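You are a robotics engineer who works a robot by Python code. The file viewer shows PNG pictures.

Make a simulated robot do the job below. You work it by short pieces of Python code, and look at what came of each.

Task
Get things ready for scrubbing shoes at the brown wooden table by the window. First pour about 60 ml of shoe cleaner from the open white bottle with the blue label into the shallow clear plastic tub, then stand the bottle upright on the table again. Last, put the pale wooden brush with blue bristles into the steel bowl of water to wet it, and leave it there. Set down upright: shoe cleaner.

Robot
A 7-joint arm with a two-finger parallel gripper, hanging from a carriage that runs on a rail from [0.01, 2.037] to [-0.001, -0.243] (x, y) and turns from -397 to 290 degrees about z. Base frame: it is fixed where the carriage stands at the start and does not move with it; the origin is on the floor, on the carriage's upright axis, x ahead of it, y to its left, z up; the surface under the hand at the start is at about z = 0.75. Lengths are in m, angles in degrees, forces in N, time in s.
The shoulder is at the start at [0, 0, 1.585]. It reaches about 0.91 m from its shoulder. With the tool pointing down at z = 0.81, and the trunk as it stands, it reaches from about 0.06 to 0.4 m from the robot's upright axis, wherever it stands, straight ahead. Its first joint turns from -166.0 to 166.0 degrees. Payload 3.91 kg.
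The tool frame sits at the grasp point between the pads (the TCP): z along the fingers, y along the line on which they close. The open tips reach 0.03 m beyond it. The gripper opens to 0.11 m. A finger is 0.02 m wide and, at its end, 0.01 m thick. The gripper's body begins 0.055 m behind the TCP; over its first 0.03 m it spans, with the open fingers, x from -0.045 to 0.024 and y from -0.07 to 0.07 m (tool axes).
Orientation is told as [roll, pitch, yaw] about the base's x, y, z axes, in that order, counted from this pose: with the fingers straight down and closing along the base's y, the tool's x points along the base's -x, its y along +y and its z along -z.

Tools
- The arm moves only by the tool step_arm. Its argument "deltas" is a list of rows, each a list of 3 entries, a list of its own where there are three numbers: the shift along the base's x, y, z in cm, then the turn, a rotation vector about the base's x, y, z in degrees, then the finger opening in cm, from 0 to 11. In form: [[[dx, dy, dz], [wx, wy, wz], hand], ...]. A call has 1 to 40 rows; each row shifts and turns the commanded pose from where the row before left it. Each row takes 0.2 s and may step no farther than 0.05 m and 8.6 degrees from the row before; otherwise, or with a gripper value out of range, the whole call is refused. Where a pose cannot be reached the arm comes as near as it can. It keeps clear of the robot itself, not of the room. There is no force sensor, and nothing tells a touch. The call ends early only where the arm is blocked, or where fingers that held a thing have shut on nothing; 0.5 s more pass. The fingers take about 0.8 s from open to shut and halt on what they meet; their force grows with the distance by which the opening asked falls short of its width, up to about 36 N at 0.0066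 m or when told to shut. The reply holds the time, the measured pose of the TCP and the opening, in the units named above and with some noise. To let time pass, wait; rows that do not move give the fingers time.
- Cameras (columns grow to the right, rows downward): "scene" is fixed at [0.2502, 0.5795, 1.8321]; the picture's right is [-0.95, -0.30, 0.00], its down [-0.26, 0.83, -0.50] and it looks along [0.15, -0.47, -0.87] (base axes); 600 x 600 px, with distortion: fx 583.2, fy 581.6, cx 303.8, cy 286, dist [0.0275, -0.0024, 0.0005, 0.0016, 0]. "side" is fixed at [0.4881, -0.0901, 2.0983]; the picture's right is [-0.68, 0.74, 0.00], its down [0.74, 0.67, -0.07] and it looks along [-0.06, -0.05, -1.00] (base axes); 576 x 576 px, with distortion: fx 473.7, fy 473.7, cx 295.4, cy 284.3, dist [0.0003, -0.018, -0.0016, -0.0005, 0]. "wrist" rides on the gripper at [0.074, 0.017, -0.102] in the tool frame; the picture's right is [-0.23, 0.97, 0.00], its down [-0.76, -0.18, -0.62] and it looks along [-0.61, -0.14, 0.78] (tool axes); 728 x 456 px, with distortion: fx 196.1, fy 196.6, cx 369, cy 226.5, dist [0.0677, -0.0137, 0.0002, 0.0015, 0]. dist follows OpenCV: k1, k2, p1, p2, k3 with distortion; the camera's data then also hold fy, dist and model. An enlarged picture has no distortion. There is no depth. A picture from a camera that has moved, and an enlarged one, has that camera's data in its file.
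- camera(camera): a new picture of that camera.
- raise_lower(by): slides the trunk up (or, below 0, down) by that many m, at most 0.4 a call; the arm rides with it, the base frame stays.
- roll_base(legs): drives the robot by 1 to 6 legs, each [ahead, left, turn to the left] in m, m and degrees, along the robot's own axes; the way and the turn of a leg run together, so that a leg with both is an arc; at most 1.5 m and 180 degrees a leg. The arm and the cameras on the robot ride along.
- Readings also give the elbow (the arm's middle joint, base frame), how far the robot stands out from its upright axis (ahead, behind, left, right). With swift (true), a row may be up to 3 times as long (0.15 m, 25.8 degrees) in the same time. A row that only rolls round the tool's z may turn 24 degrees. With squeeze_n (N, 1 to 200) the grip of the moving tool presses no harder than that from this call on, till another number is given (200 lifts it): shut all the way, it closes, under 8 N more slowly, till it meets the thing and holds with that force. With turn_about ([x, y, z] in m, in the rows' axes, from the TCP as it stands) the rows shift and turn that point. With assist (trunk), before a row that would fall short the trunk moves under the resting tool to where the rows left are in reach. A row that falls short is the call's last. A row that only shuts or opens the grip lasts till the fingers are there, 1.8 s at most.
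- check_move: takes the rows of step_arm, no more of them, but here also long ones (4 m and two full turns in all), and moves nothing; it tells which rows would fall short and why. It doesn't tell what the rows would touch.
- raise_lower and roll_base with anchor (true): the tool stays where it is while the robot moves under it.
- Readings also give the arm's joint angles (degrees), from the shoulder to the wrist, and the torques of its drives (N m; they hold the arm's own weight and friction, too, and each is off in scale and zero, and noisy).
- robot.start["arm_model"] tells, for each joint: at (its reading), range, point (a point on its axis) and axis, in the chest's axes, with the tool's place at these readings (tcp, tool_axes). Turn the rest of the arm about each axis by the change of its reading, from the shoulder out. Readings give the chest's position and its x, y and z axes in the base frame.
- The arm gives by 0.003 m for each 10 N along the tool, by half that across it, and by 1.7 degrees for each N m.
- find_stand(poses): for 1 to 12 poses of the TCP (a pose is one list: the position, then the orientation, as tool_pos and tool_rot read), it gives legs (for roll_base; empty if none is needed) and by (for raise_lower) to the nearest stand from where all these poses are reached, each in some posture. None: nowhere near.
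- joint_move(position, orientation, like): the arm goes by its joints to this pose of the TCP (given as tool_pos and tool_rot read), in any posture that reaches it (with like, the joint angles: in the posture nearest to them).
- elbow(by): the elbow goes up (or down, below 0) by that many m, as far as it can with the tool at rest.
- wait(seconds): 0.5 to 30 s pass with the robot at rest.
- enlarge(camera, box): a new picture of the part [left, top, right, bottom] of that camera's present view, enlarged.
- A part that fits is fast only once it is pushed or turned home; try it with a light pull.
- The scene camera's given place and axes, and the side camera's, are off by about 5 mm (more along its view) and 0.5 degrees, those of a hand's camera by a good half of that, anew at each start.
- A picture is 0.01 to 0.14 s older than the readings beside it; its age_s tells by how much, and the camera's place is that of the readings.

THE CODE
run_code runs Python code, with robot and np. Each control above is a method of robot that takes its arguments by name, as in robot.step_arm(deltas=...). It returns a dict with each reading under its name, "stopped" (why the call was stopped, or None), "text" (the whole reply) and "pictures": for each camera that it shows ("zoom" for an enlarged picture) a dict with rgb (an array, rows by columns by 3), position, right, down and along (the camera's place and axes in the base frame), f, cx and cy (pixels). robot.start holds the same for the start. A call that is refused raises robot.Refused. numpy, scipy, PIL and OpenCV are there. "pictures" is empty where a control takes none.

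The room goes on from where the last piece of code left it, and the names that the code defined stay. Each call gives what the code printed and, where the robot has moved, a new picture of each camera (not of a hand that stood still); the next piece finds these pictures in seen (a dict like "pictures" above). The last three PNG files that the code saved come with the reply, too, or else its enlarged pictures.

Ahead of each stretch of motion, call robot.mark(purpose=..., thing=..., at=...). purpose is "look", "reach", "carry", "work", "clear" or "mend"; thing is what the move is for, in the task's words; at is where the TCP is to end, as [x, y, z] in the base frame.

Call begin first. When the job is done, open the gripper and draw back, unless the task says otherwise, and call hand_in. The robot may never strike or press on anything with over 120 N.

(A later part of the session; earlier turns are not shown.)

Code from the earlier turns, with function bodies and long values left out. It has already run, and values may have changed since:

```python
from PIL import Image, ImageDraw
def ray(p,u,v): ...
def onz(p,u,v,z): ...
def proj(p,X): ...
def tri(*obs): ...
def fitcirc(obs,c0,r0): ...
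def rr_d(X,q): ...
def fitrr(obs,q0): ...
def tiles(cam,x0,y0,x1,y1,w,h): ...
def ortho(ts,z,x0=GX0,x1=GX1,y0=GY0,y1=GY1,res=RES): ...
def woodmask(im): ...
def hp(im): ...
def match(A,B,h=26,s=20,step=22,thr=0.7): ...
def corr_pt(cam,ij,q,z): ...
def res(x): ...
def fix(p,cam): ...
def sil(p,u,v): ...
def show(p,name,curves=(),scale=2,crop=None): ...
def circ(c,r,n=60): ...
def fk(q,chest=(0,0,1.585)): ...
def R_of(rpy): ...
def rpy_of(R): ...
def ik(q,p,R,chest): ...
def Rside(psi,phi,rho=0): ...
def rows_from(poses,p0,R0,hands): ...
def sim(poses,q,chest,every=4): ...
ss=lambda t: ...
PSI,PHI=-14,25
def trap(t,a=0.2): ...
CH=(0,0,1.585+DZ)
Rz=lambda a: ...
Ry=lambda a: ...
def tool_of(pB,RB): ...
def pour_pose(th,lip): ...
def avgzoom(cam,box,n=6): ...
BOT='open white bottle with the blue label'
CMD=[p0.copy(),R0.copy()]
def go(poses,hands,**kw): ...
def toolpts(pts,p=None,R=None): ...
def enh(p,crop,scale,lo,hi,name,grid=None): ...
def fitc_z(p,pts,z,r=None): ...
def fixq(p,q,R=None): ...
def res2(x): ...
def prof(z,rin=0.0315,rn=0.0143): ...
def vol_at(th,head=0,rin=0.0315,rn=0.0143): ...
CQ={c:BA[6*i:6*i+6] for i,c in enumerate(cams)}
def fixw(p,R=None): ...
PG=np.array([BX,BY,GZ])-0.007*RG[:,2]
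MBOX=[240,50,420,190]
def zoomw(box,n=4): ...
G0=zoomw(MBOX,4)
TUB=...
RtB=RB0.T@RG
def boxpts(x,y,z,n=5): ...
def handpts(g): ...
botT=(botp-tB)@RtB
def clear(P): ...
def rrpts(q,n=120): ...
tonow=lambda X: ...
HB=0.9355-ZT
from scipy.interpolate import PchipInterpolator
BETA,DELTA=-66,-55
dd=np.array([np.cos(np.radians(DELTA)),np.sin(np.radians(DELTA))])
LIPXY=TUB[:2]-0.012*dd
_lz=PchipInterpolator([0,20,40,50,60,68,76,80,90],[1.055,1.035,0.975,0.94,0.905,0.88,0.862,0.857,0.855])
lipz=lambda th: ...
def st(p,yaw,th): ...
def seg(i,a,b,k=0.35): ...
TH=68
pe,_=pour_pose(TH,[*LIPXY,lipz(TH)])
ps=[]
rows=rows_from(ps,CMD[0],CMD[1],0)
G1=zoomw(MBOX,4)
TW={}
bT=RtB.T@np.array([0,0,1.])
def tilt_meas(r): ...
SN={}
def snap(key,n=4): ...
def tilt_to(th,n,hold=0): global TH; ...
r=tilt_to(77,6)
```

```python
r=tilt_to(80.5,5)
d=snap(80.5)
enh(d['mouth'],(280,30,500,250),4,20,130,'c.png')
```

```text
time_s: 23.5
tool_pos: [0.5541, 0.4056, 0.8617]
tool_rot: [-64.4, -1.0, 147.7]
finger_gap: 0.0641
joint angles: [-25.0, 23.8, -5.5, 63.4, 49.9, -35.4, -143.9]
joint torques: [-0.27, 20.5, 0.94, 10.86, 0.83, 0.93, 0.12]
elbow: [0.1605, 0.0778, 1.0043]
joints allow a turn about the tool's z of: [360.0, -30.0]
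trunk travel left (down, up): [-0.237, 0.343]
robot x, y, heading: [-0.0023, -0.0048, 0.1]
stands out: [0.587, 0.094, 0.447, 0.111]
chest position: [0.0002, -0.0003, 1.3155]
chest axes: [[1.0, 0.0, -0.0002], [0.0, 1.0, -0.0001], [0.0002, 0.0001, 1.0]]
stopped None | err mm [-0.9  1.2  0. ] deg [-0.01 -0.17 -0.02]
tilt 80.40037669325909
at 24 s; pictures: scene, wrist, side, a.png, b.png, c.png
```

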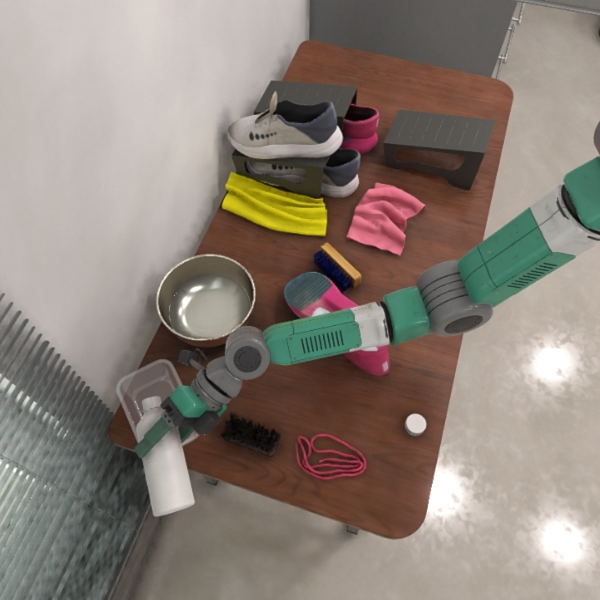

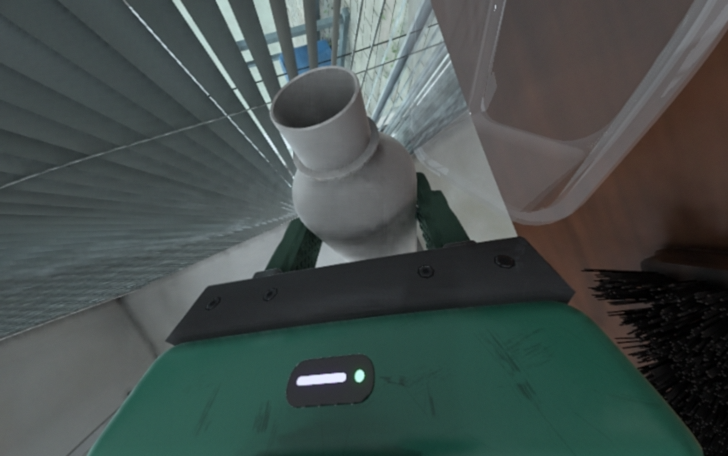

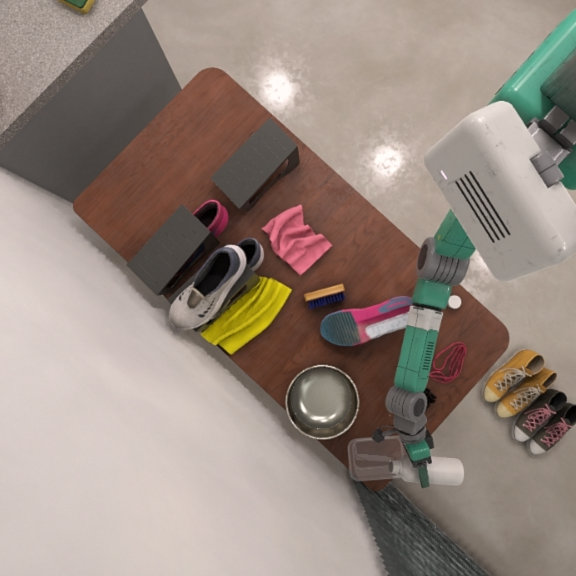

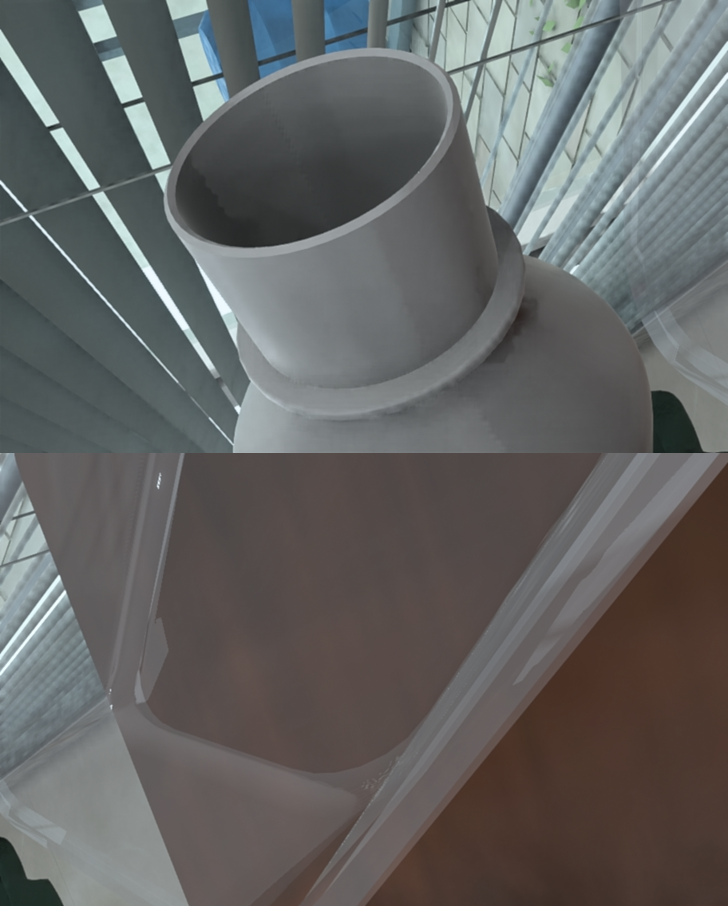

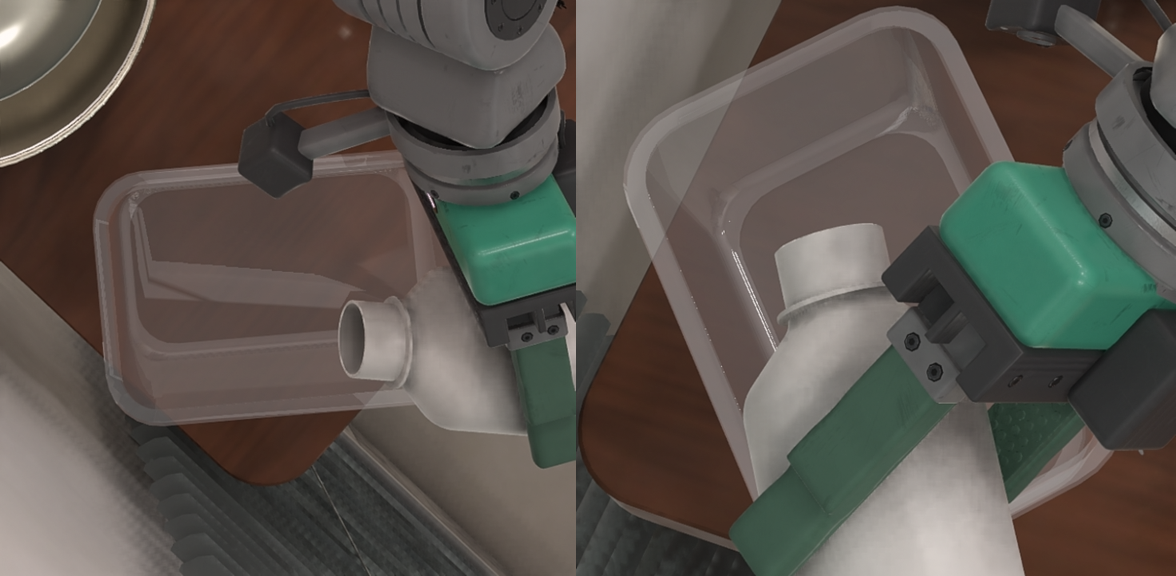

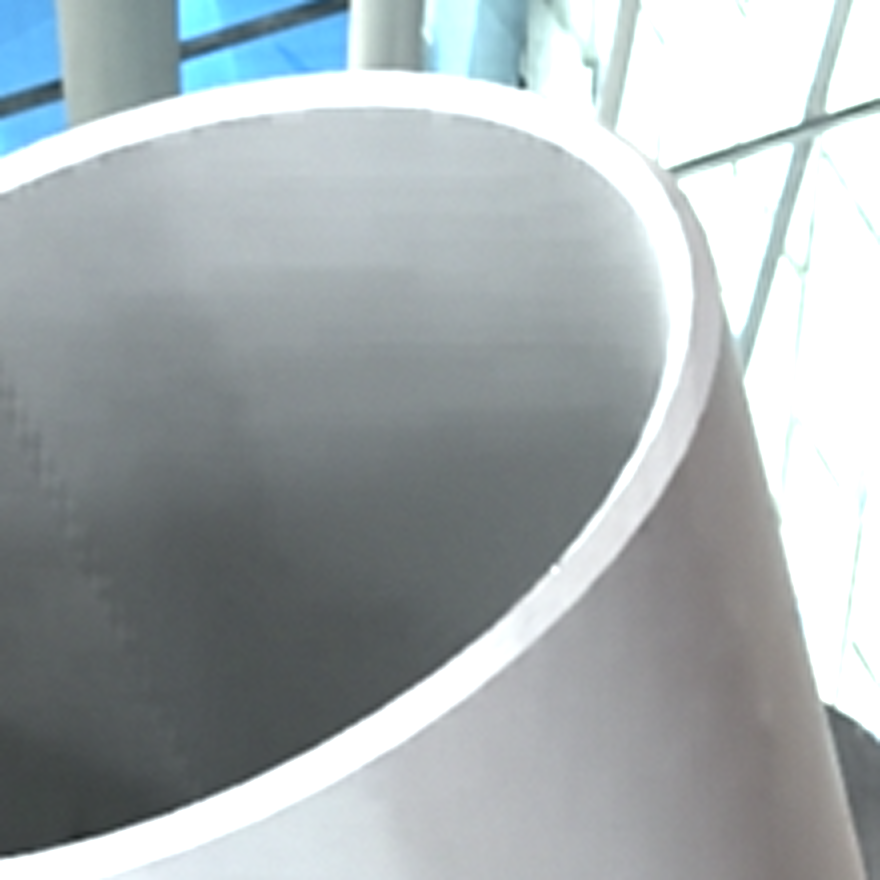

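```python
r=tilt_to(82,3)
d=snap(82)
enh(d['mouth'],(280,30,500,250),4,20,130,'c.png')
```

```text
time_s: 24.8
tool_pos: [0.5553, 0.4039, 0.8628]
tool_rot: [-64.9, -2.4, 147.8]
finger_gap: 0.0641
joint angles: [-24.7, 24.0, -5.3, 63.1, 51.6, -35.8, -144.3]
joint torques: [-0.26, 20.84, 0.89, 10.66, 0.8, 0.75, 0.17]
elbow: [0.1605, 0.0788, 1.0055]
joints allow a turn about the tool's z of: [360.0, -30.0]
trunk travel left (down, up): [-0.237, 0.343]
robot x, y, heading: [-0.0023, -0.0048, 0.1]
stands out: [0.588, 0.094, 0.446, 0.111]
chest position: [0.0003, -0.0003, 1.3155]
chest axes: [[1.0, 0.0, -0.0001], [0.0, 1.0, -0.0001], [0.0001, 0.0001, 1.0]]
stopped None | err mm [ 0.3 -0.4 -0.3] deg [-0.06 -0.11  0.07]
tilt 81.88473824214844
at 26 s; pictures: scene, wrist, side, a.png, b.png, c.png
```

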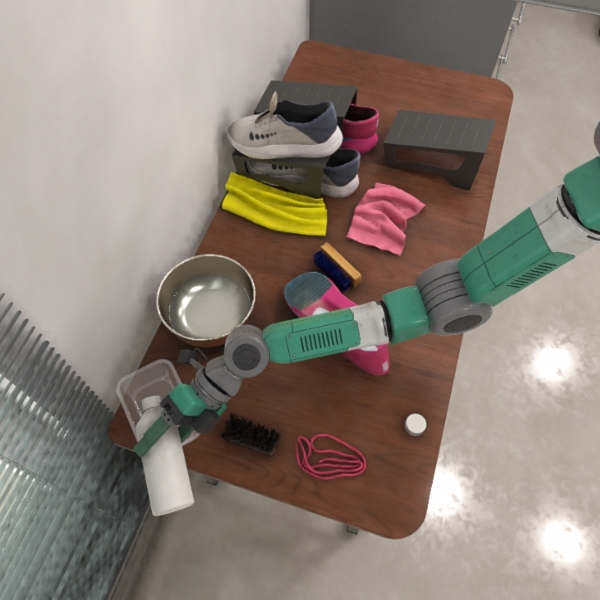

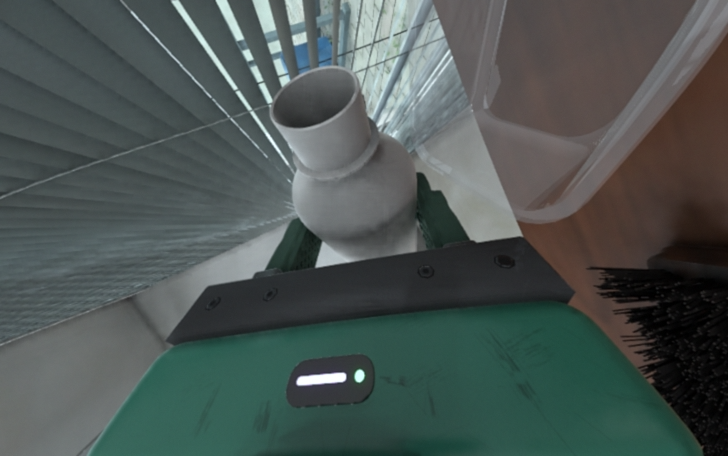

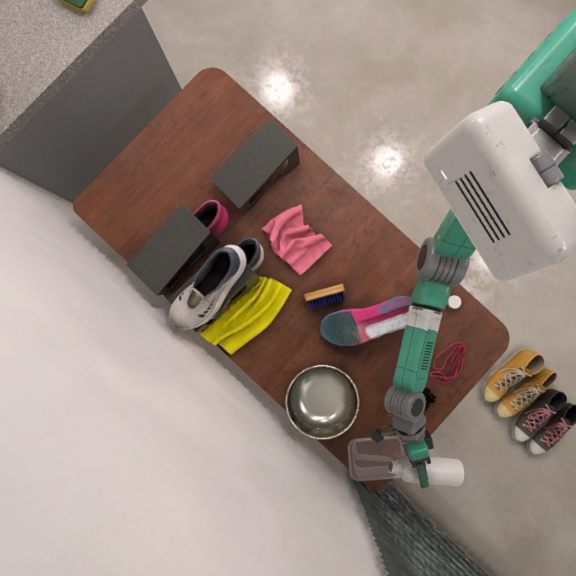

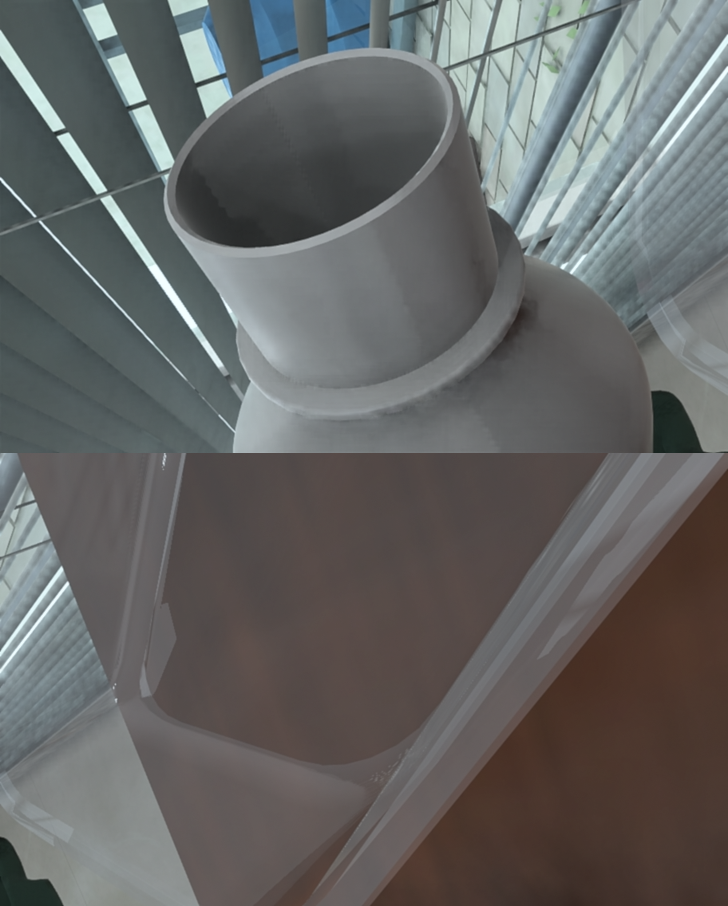

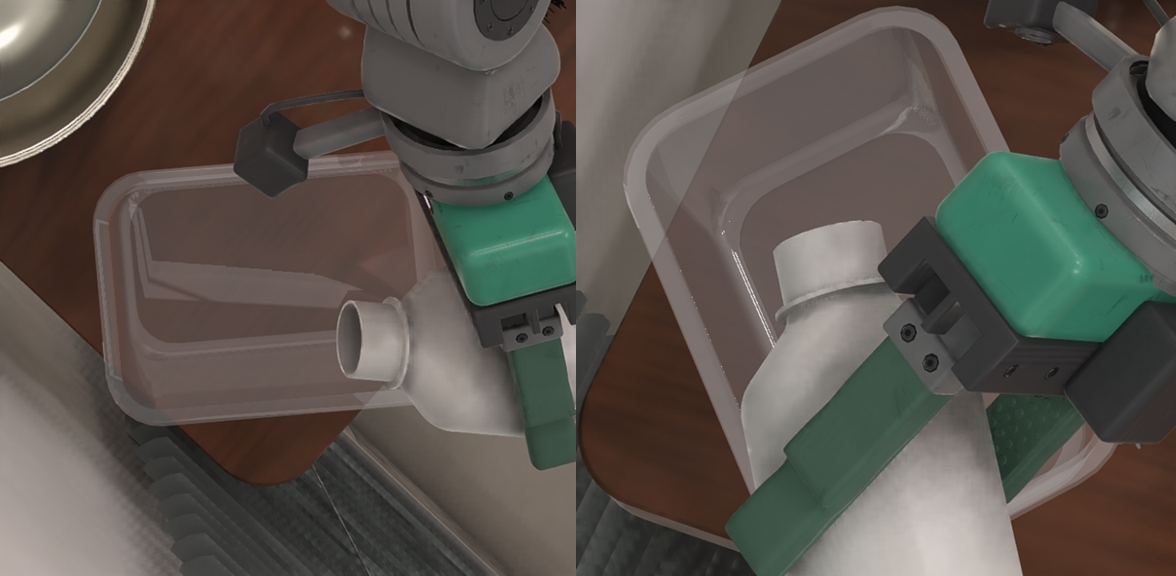

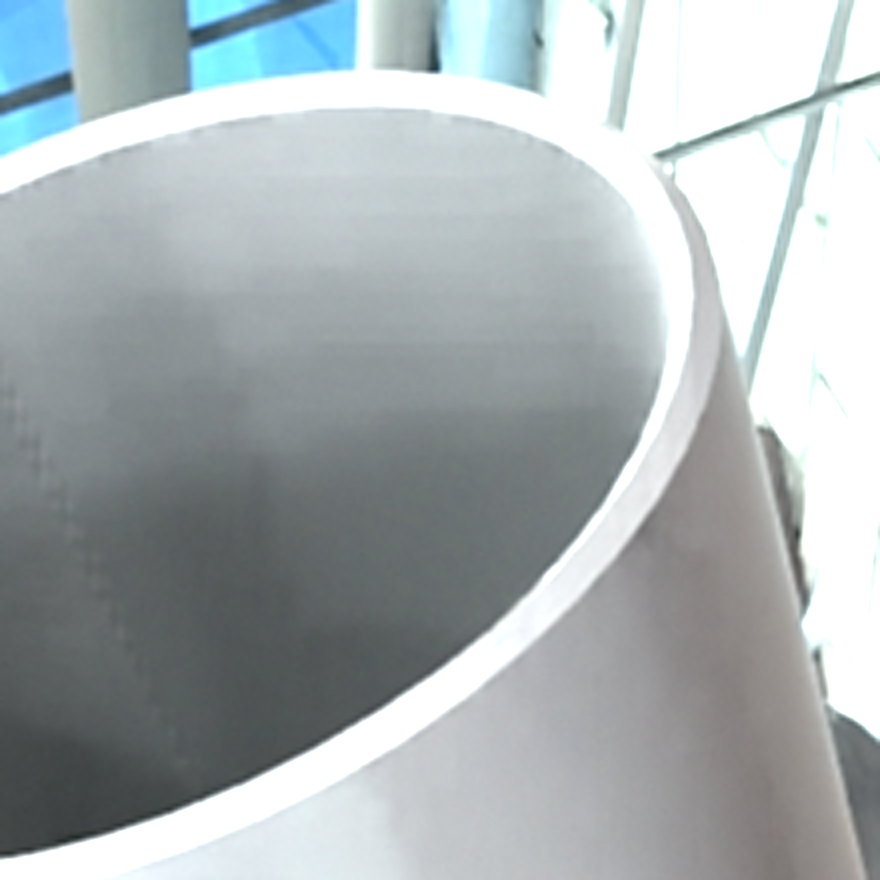

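```python
r=tilt_to(83,2)
d=snap(83,2)
enh(d['mouth'],(280,30,500,250),4,20,130,'c.png')
```

```text
time_s: 26.6
tool_pos: [0.5542, 0.4044, 0.8638]
tool_rot: [-65.3, -3.4, 147.8]
finger_gap: 0.0641
joint angles: [-24.7, 24.0, -5.2, 63.0, 52.6, -36.1, -144.2]
joint torques: [-0.03, 20.67, 1.08, 10.59, 0.98, 0.9, 0.11]
elbow: [0.1605, 0.0788, 1.0055]
joints allow a turn about the tool's z of: [360.0, -30.0]
trunk travel left (down, up): [-0.237, 0.343]
robot x, y, heading: [-0.0023, -0.0048, 0.1]
stands out: [0.587, 0.094, 0.447, 0.111]
chest position: [0.0001, -0.0004, 1.3155]
chest axes: [[1.0, 0.0, -0.0003], [0.0, 1.0, -0.0002], [0.0003, 0.0002, 1.0]]
stopped None | err mm [-0.9  0.2 -0.3] deg [-0.01 -0.05  0.04]
tilt 82.96142345589813
at 27 s; pictures: scene, wrist, side, a.png, b.png, c.png
```

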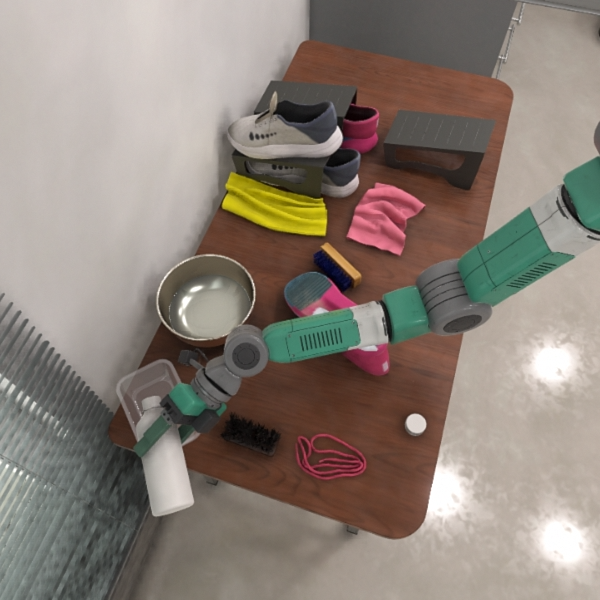

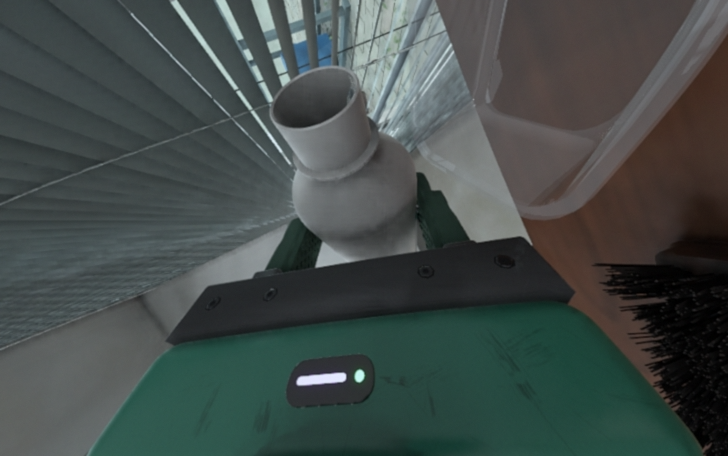

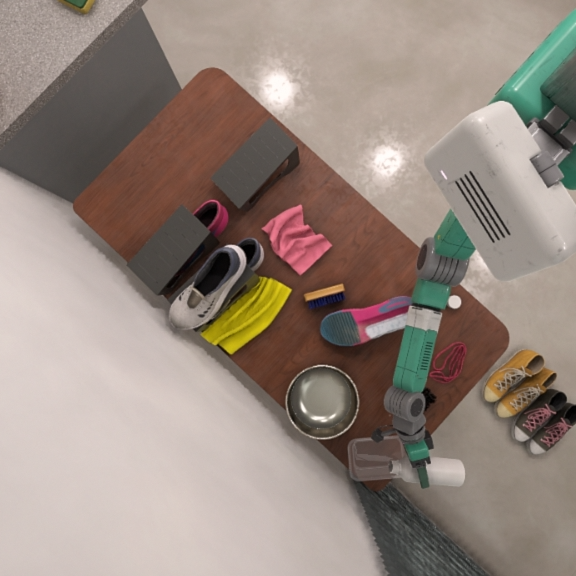

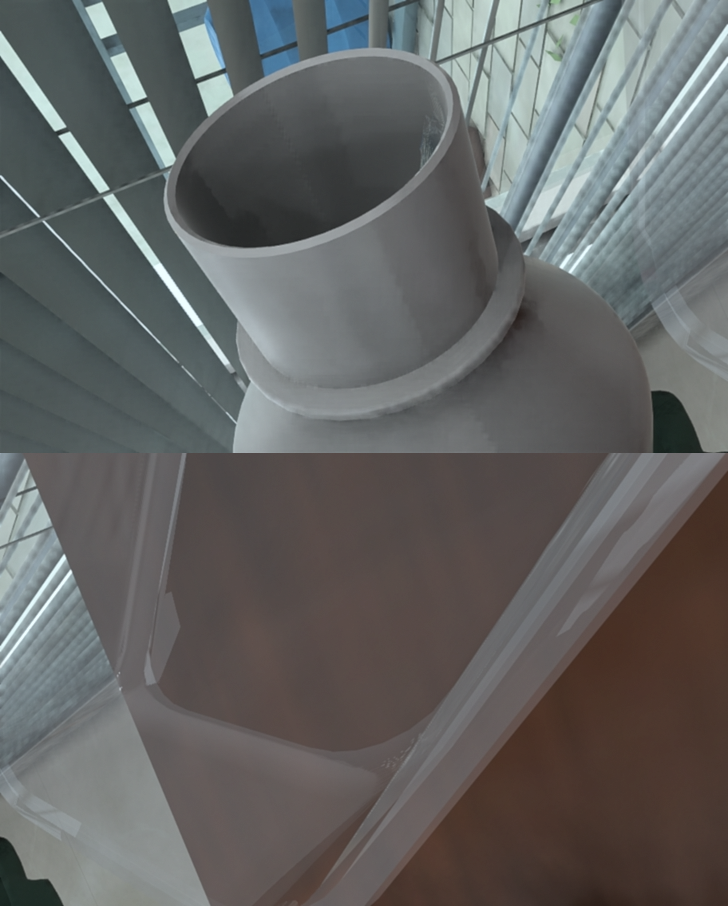

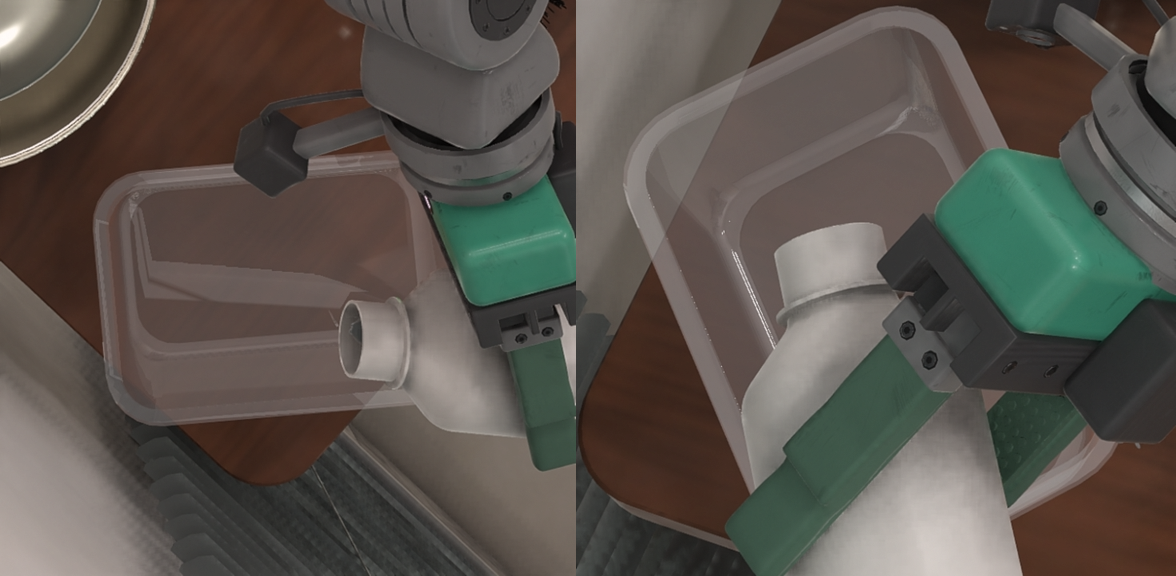

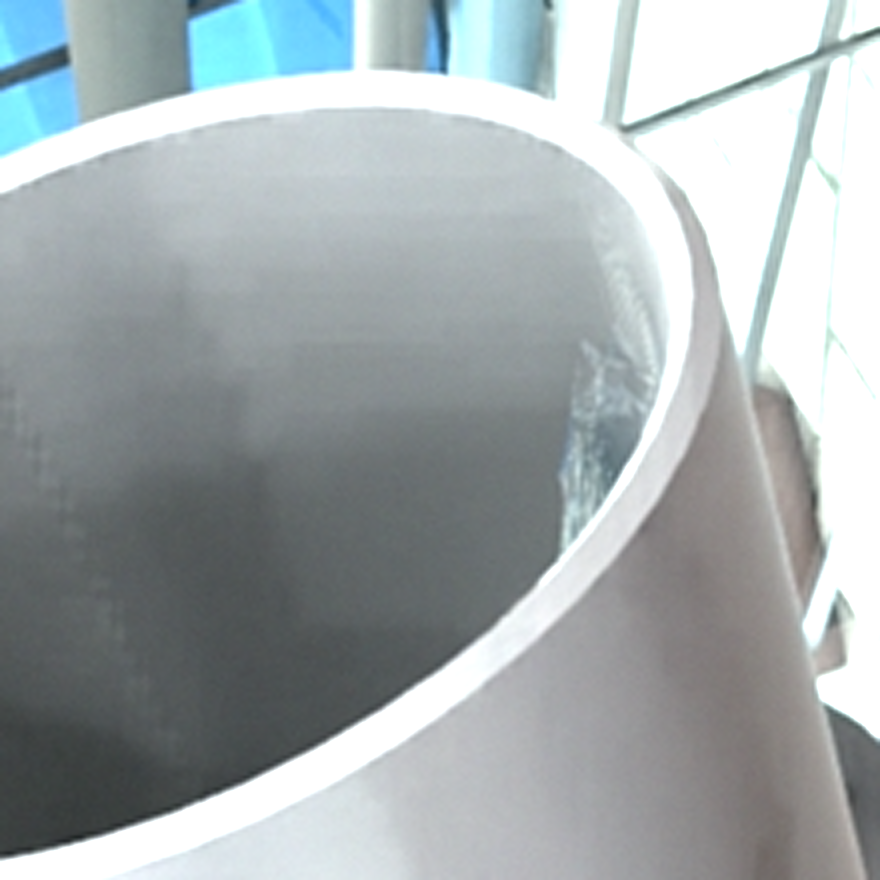

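```python
d=snap('83b',3)
ST=zoomw([330,0,570,150],1)
a=np.clip(128+6*(SN[83]['side']['avg']/SN[83]['side']['avg'][:150,170:330].mean((0,1))-SN[82]['side']['avg']/SN[82]['side']['avg'][:150,170:330].mean((0,1)))*70,0,255).astype(np.uint8)
b=np.clip(128+6*(d['side']['avg']/d['side']['avg'][:150,170:330].mean((0,1))-SN[82]['side']['avg']/SN[82]['side']['avg'][:150,170:330].mean((0,1)))*70,0,255).astype(np.uint8)
Image.fromarray(np.concatenate([a[:ST['rgb'].shape[0],60:450],b[:ST['rgb'].shape[0],60:450],ST['rgb']],1)).save('c.png')
```

```text
at 27 s; pictures: a.png, b.png, c.png
```

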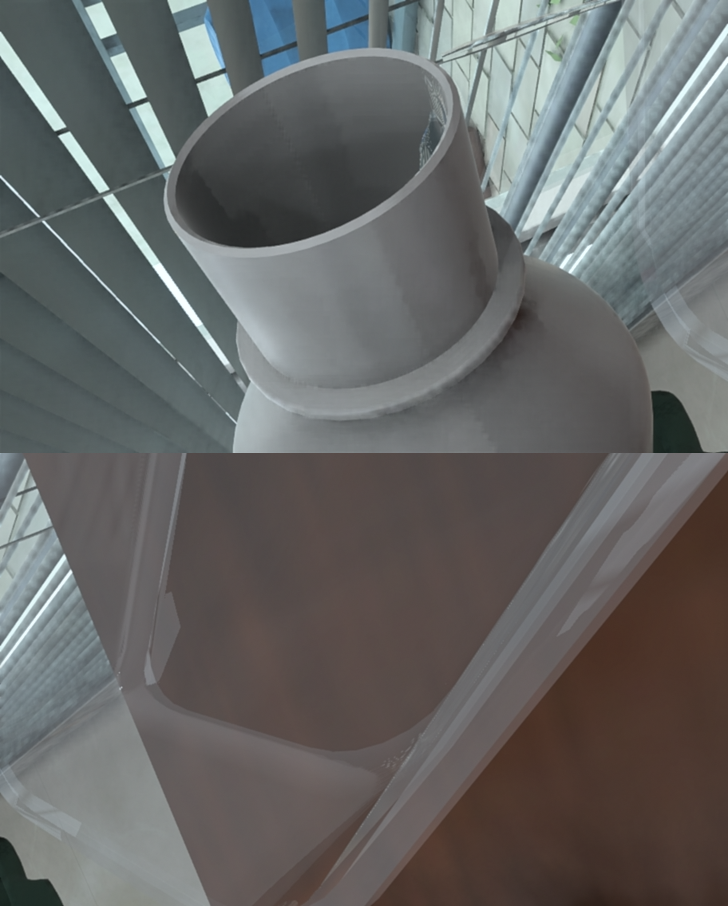

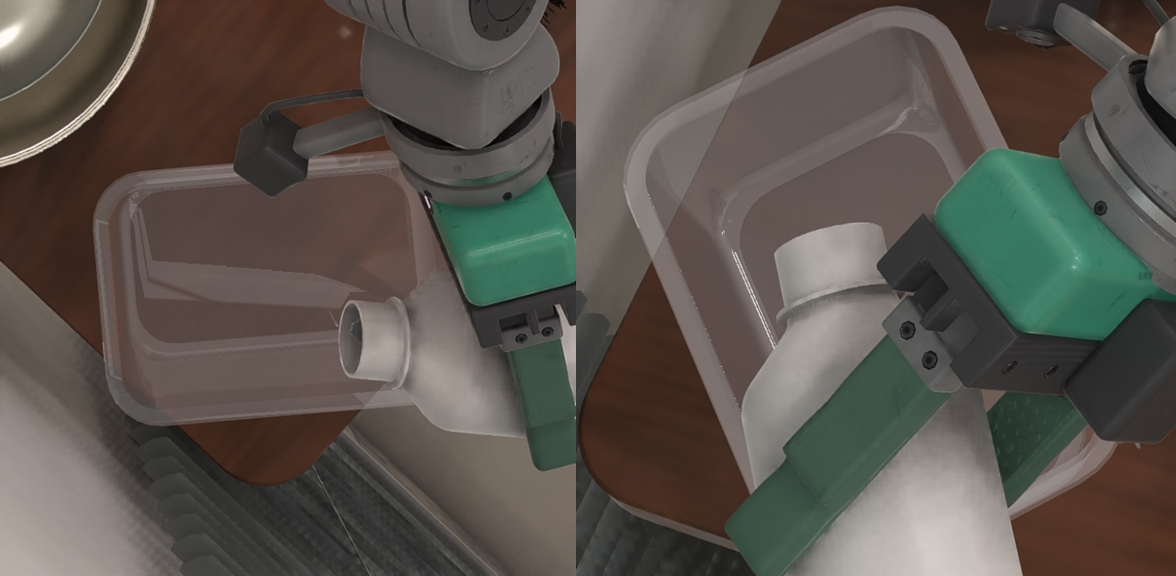

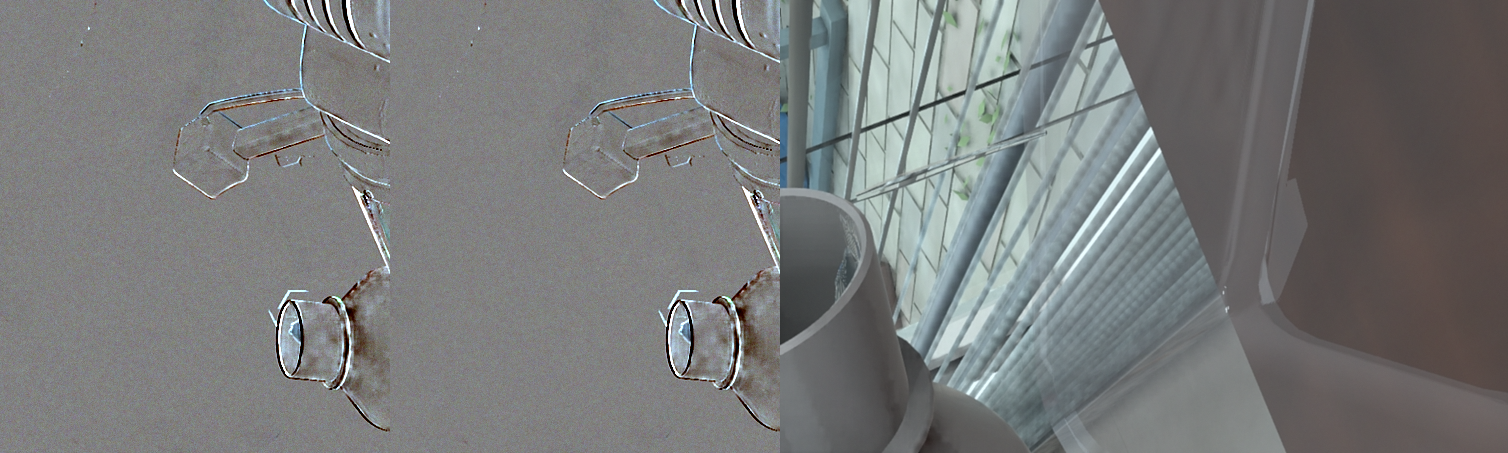

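```python
ST83=ST
r=tilt_to(86.2,5)
d=snap('86a',1);ST=zoomw([330,0,570,150],1);d['st']=ST
Image.fromarray(ST['rgb']).save('c.png')
```

```text
time_s: 28.5
tool_pos: [0.5541, 0.403, 0.8673]
tool_rot: [-66.5, -6.2, 147.9]
finger_gap: 0.064
joint angles: [-24.4, 24.0, -4.7, 62.8, 56.3, -36.8, -145.2]
joint torques: [-0.14, 21.23, 0.88, 10.8, 0.86, 0.65, 0.18]
elbow: [0.1593, 0.0804, 1.0023]
joints allow a turn about the tool's z of: [360.0, -30.0]
trunk travel left (down, up): [-0.237, 0.343]
robot x, y, heading: [-0.0023, -0.0048, 0.1]
stands out: [0.588, 0.094, 0.444, 0.111]
chest position: [0.0001, -0.0004, 1.3155]
chest axes: [[1.0, 0.0, -0.0003], [0.0, 1.0, -0.0002], [0.0003, 0.0002, 1.0]]
stopped None | err mm [-1.3 -0.7 -0.2] deg [-0.13 -0.15  0.04]
tilt 86.00598271068527
at 30 s; pictures: scene, wrist, side, a.png, b.png, c.png
```

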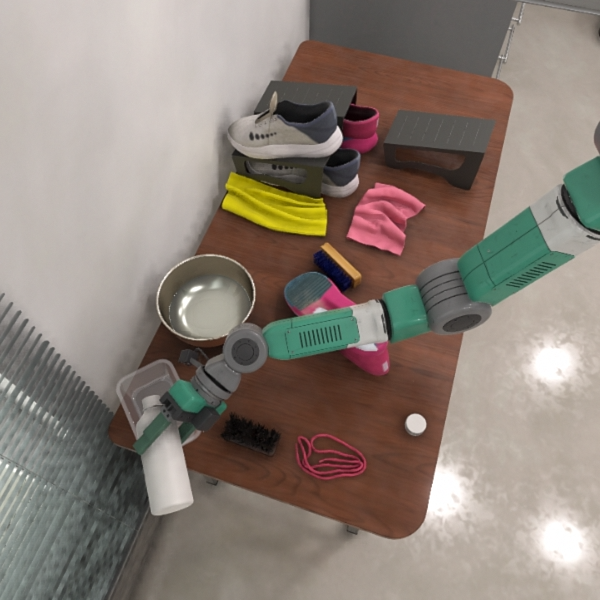

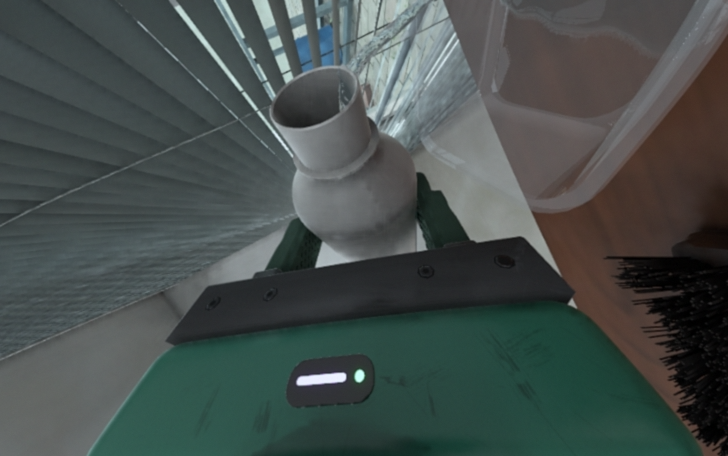

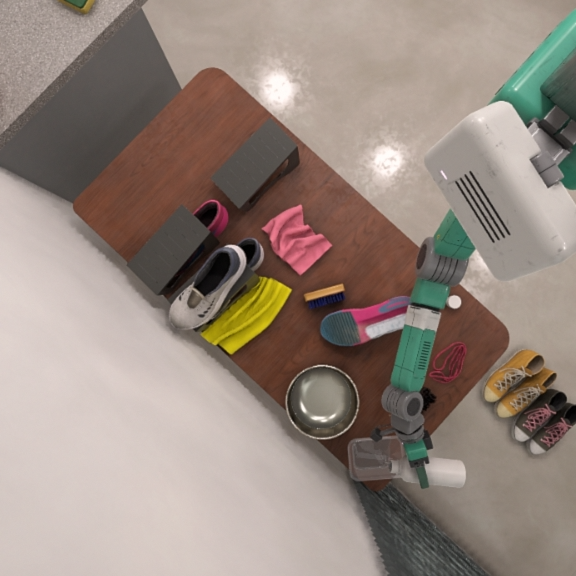

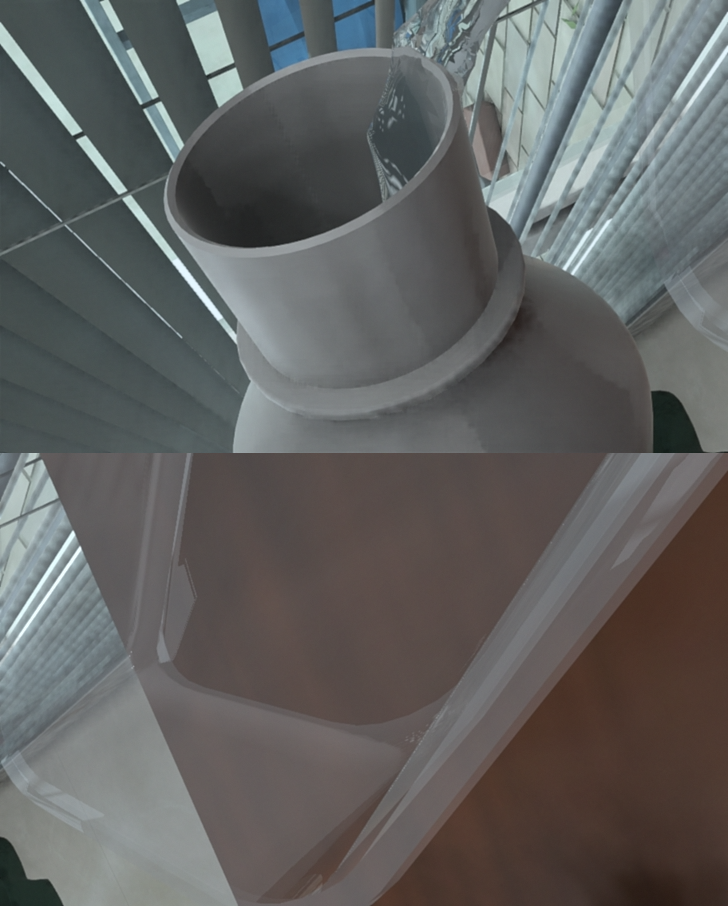

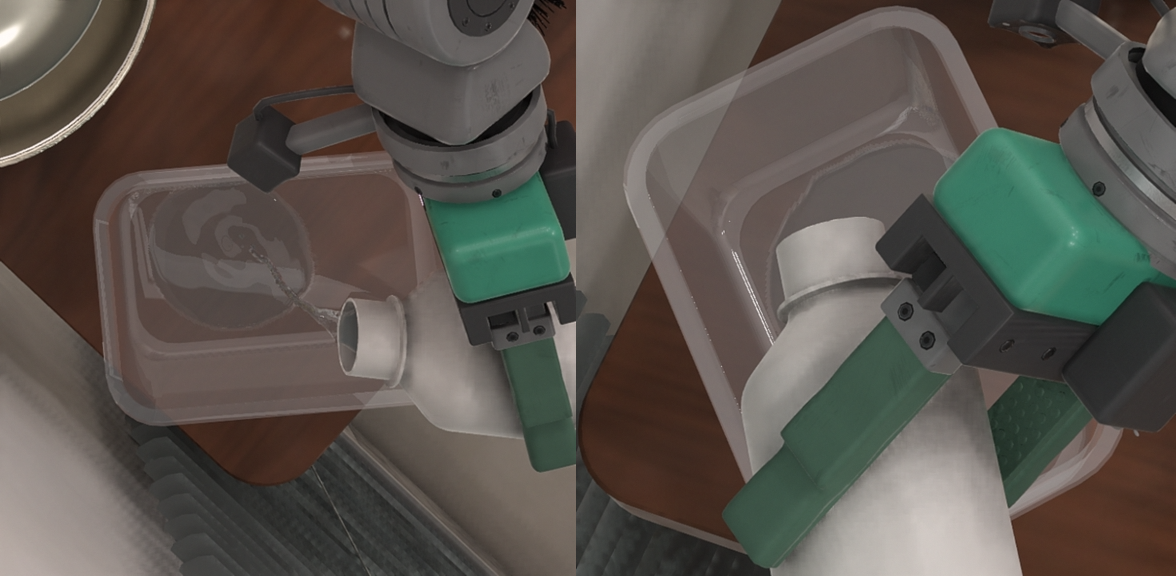

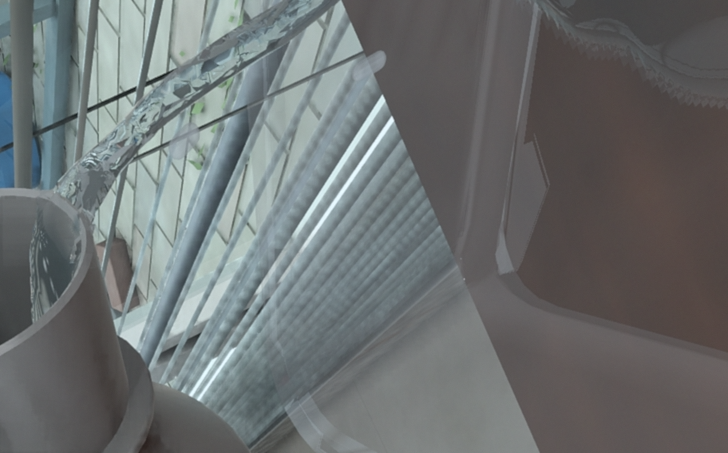

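```python
SER=[]
def watch(s):
    r=robot.wait(seconds=s);d=snap(r['time_s'],1);d['st']=zoomw([330,0,570,150],1);SER.append((r,d));print(r['time_s'],round(tilt_meas(r),2),r['joint torques']);return d
for s in (1,2,2): d=watch(s)
Image.fromarray(np.concatenate([x[1]['st']['rgb'] for x in SER],0)).save('c.png')
```

```text
33.8 86.21 [-0.17, 20.63, 0.89, 10.48, 0.9, 0.67, 0.11]
37.5 86.21 [-0.2, 20.47, 0.98, 10.41, 0.89, 0.66, 0.13]
41.0 86.21 [-0.18, 20.45, 0.94, 10.41, 0.88, 0.69, 0.11]
at 43 s; pictures: scene, wrist, side, a.png, b.png, c.png
```

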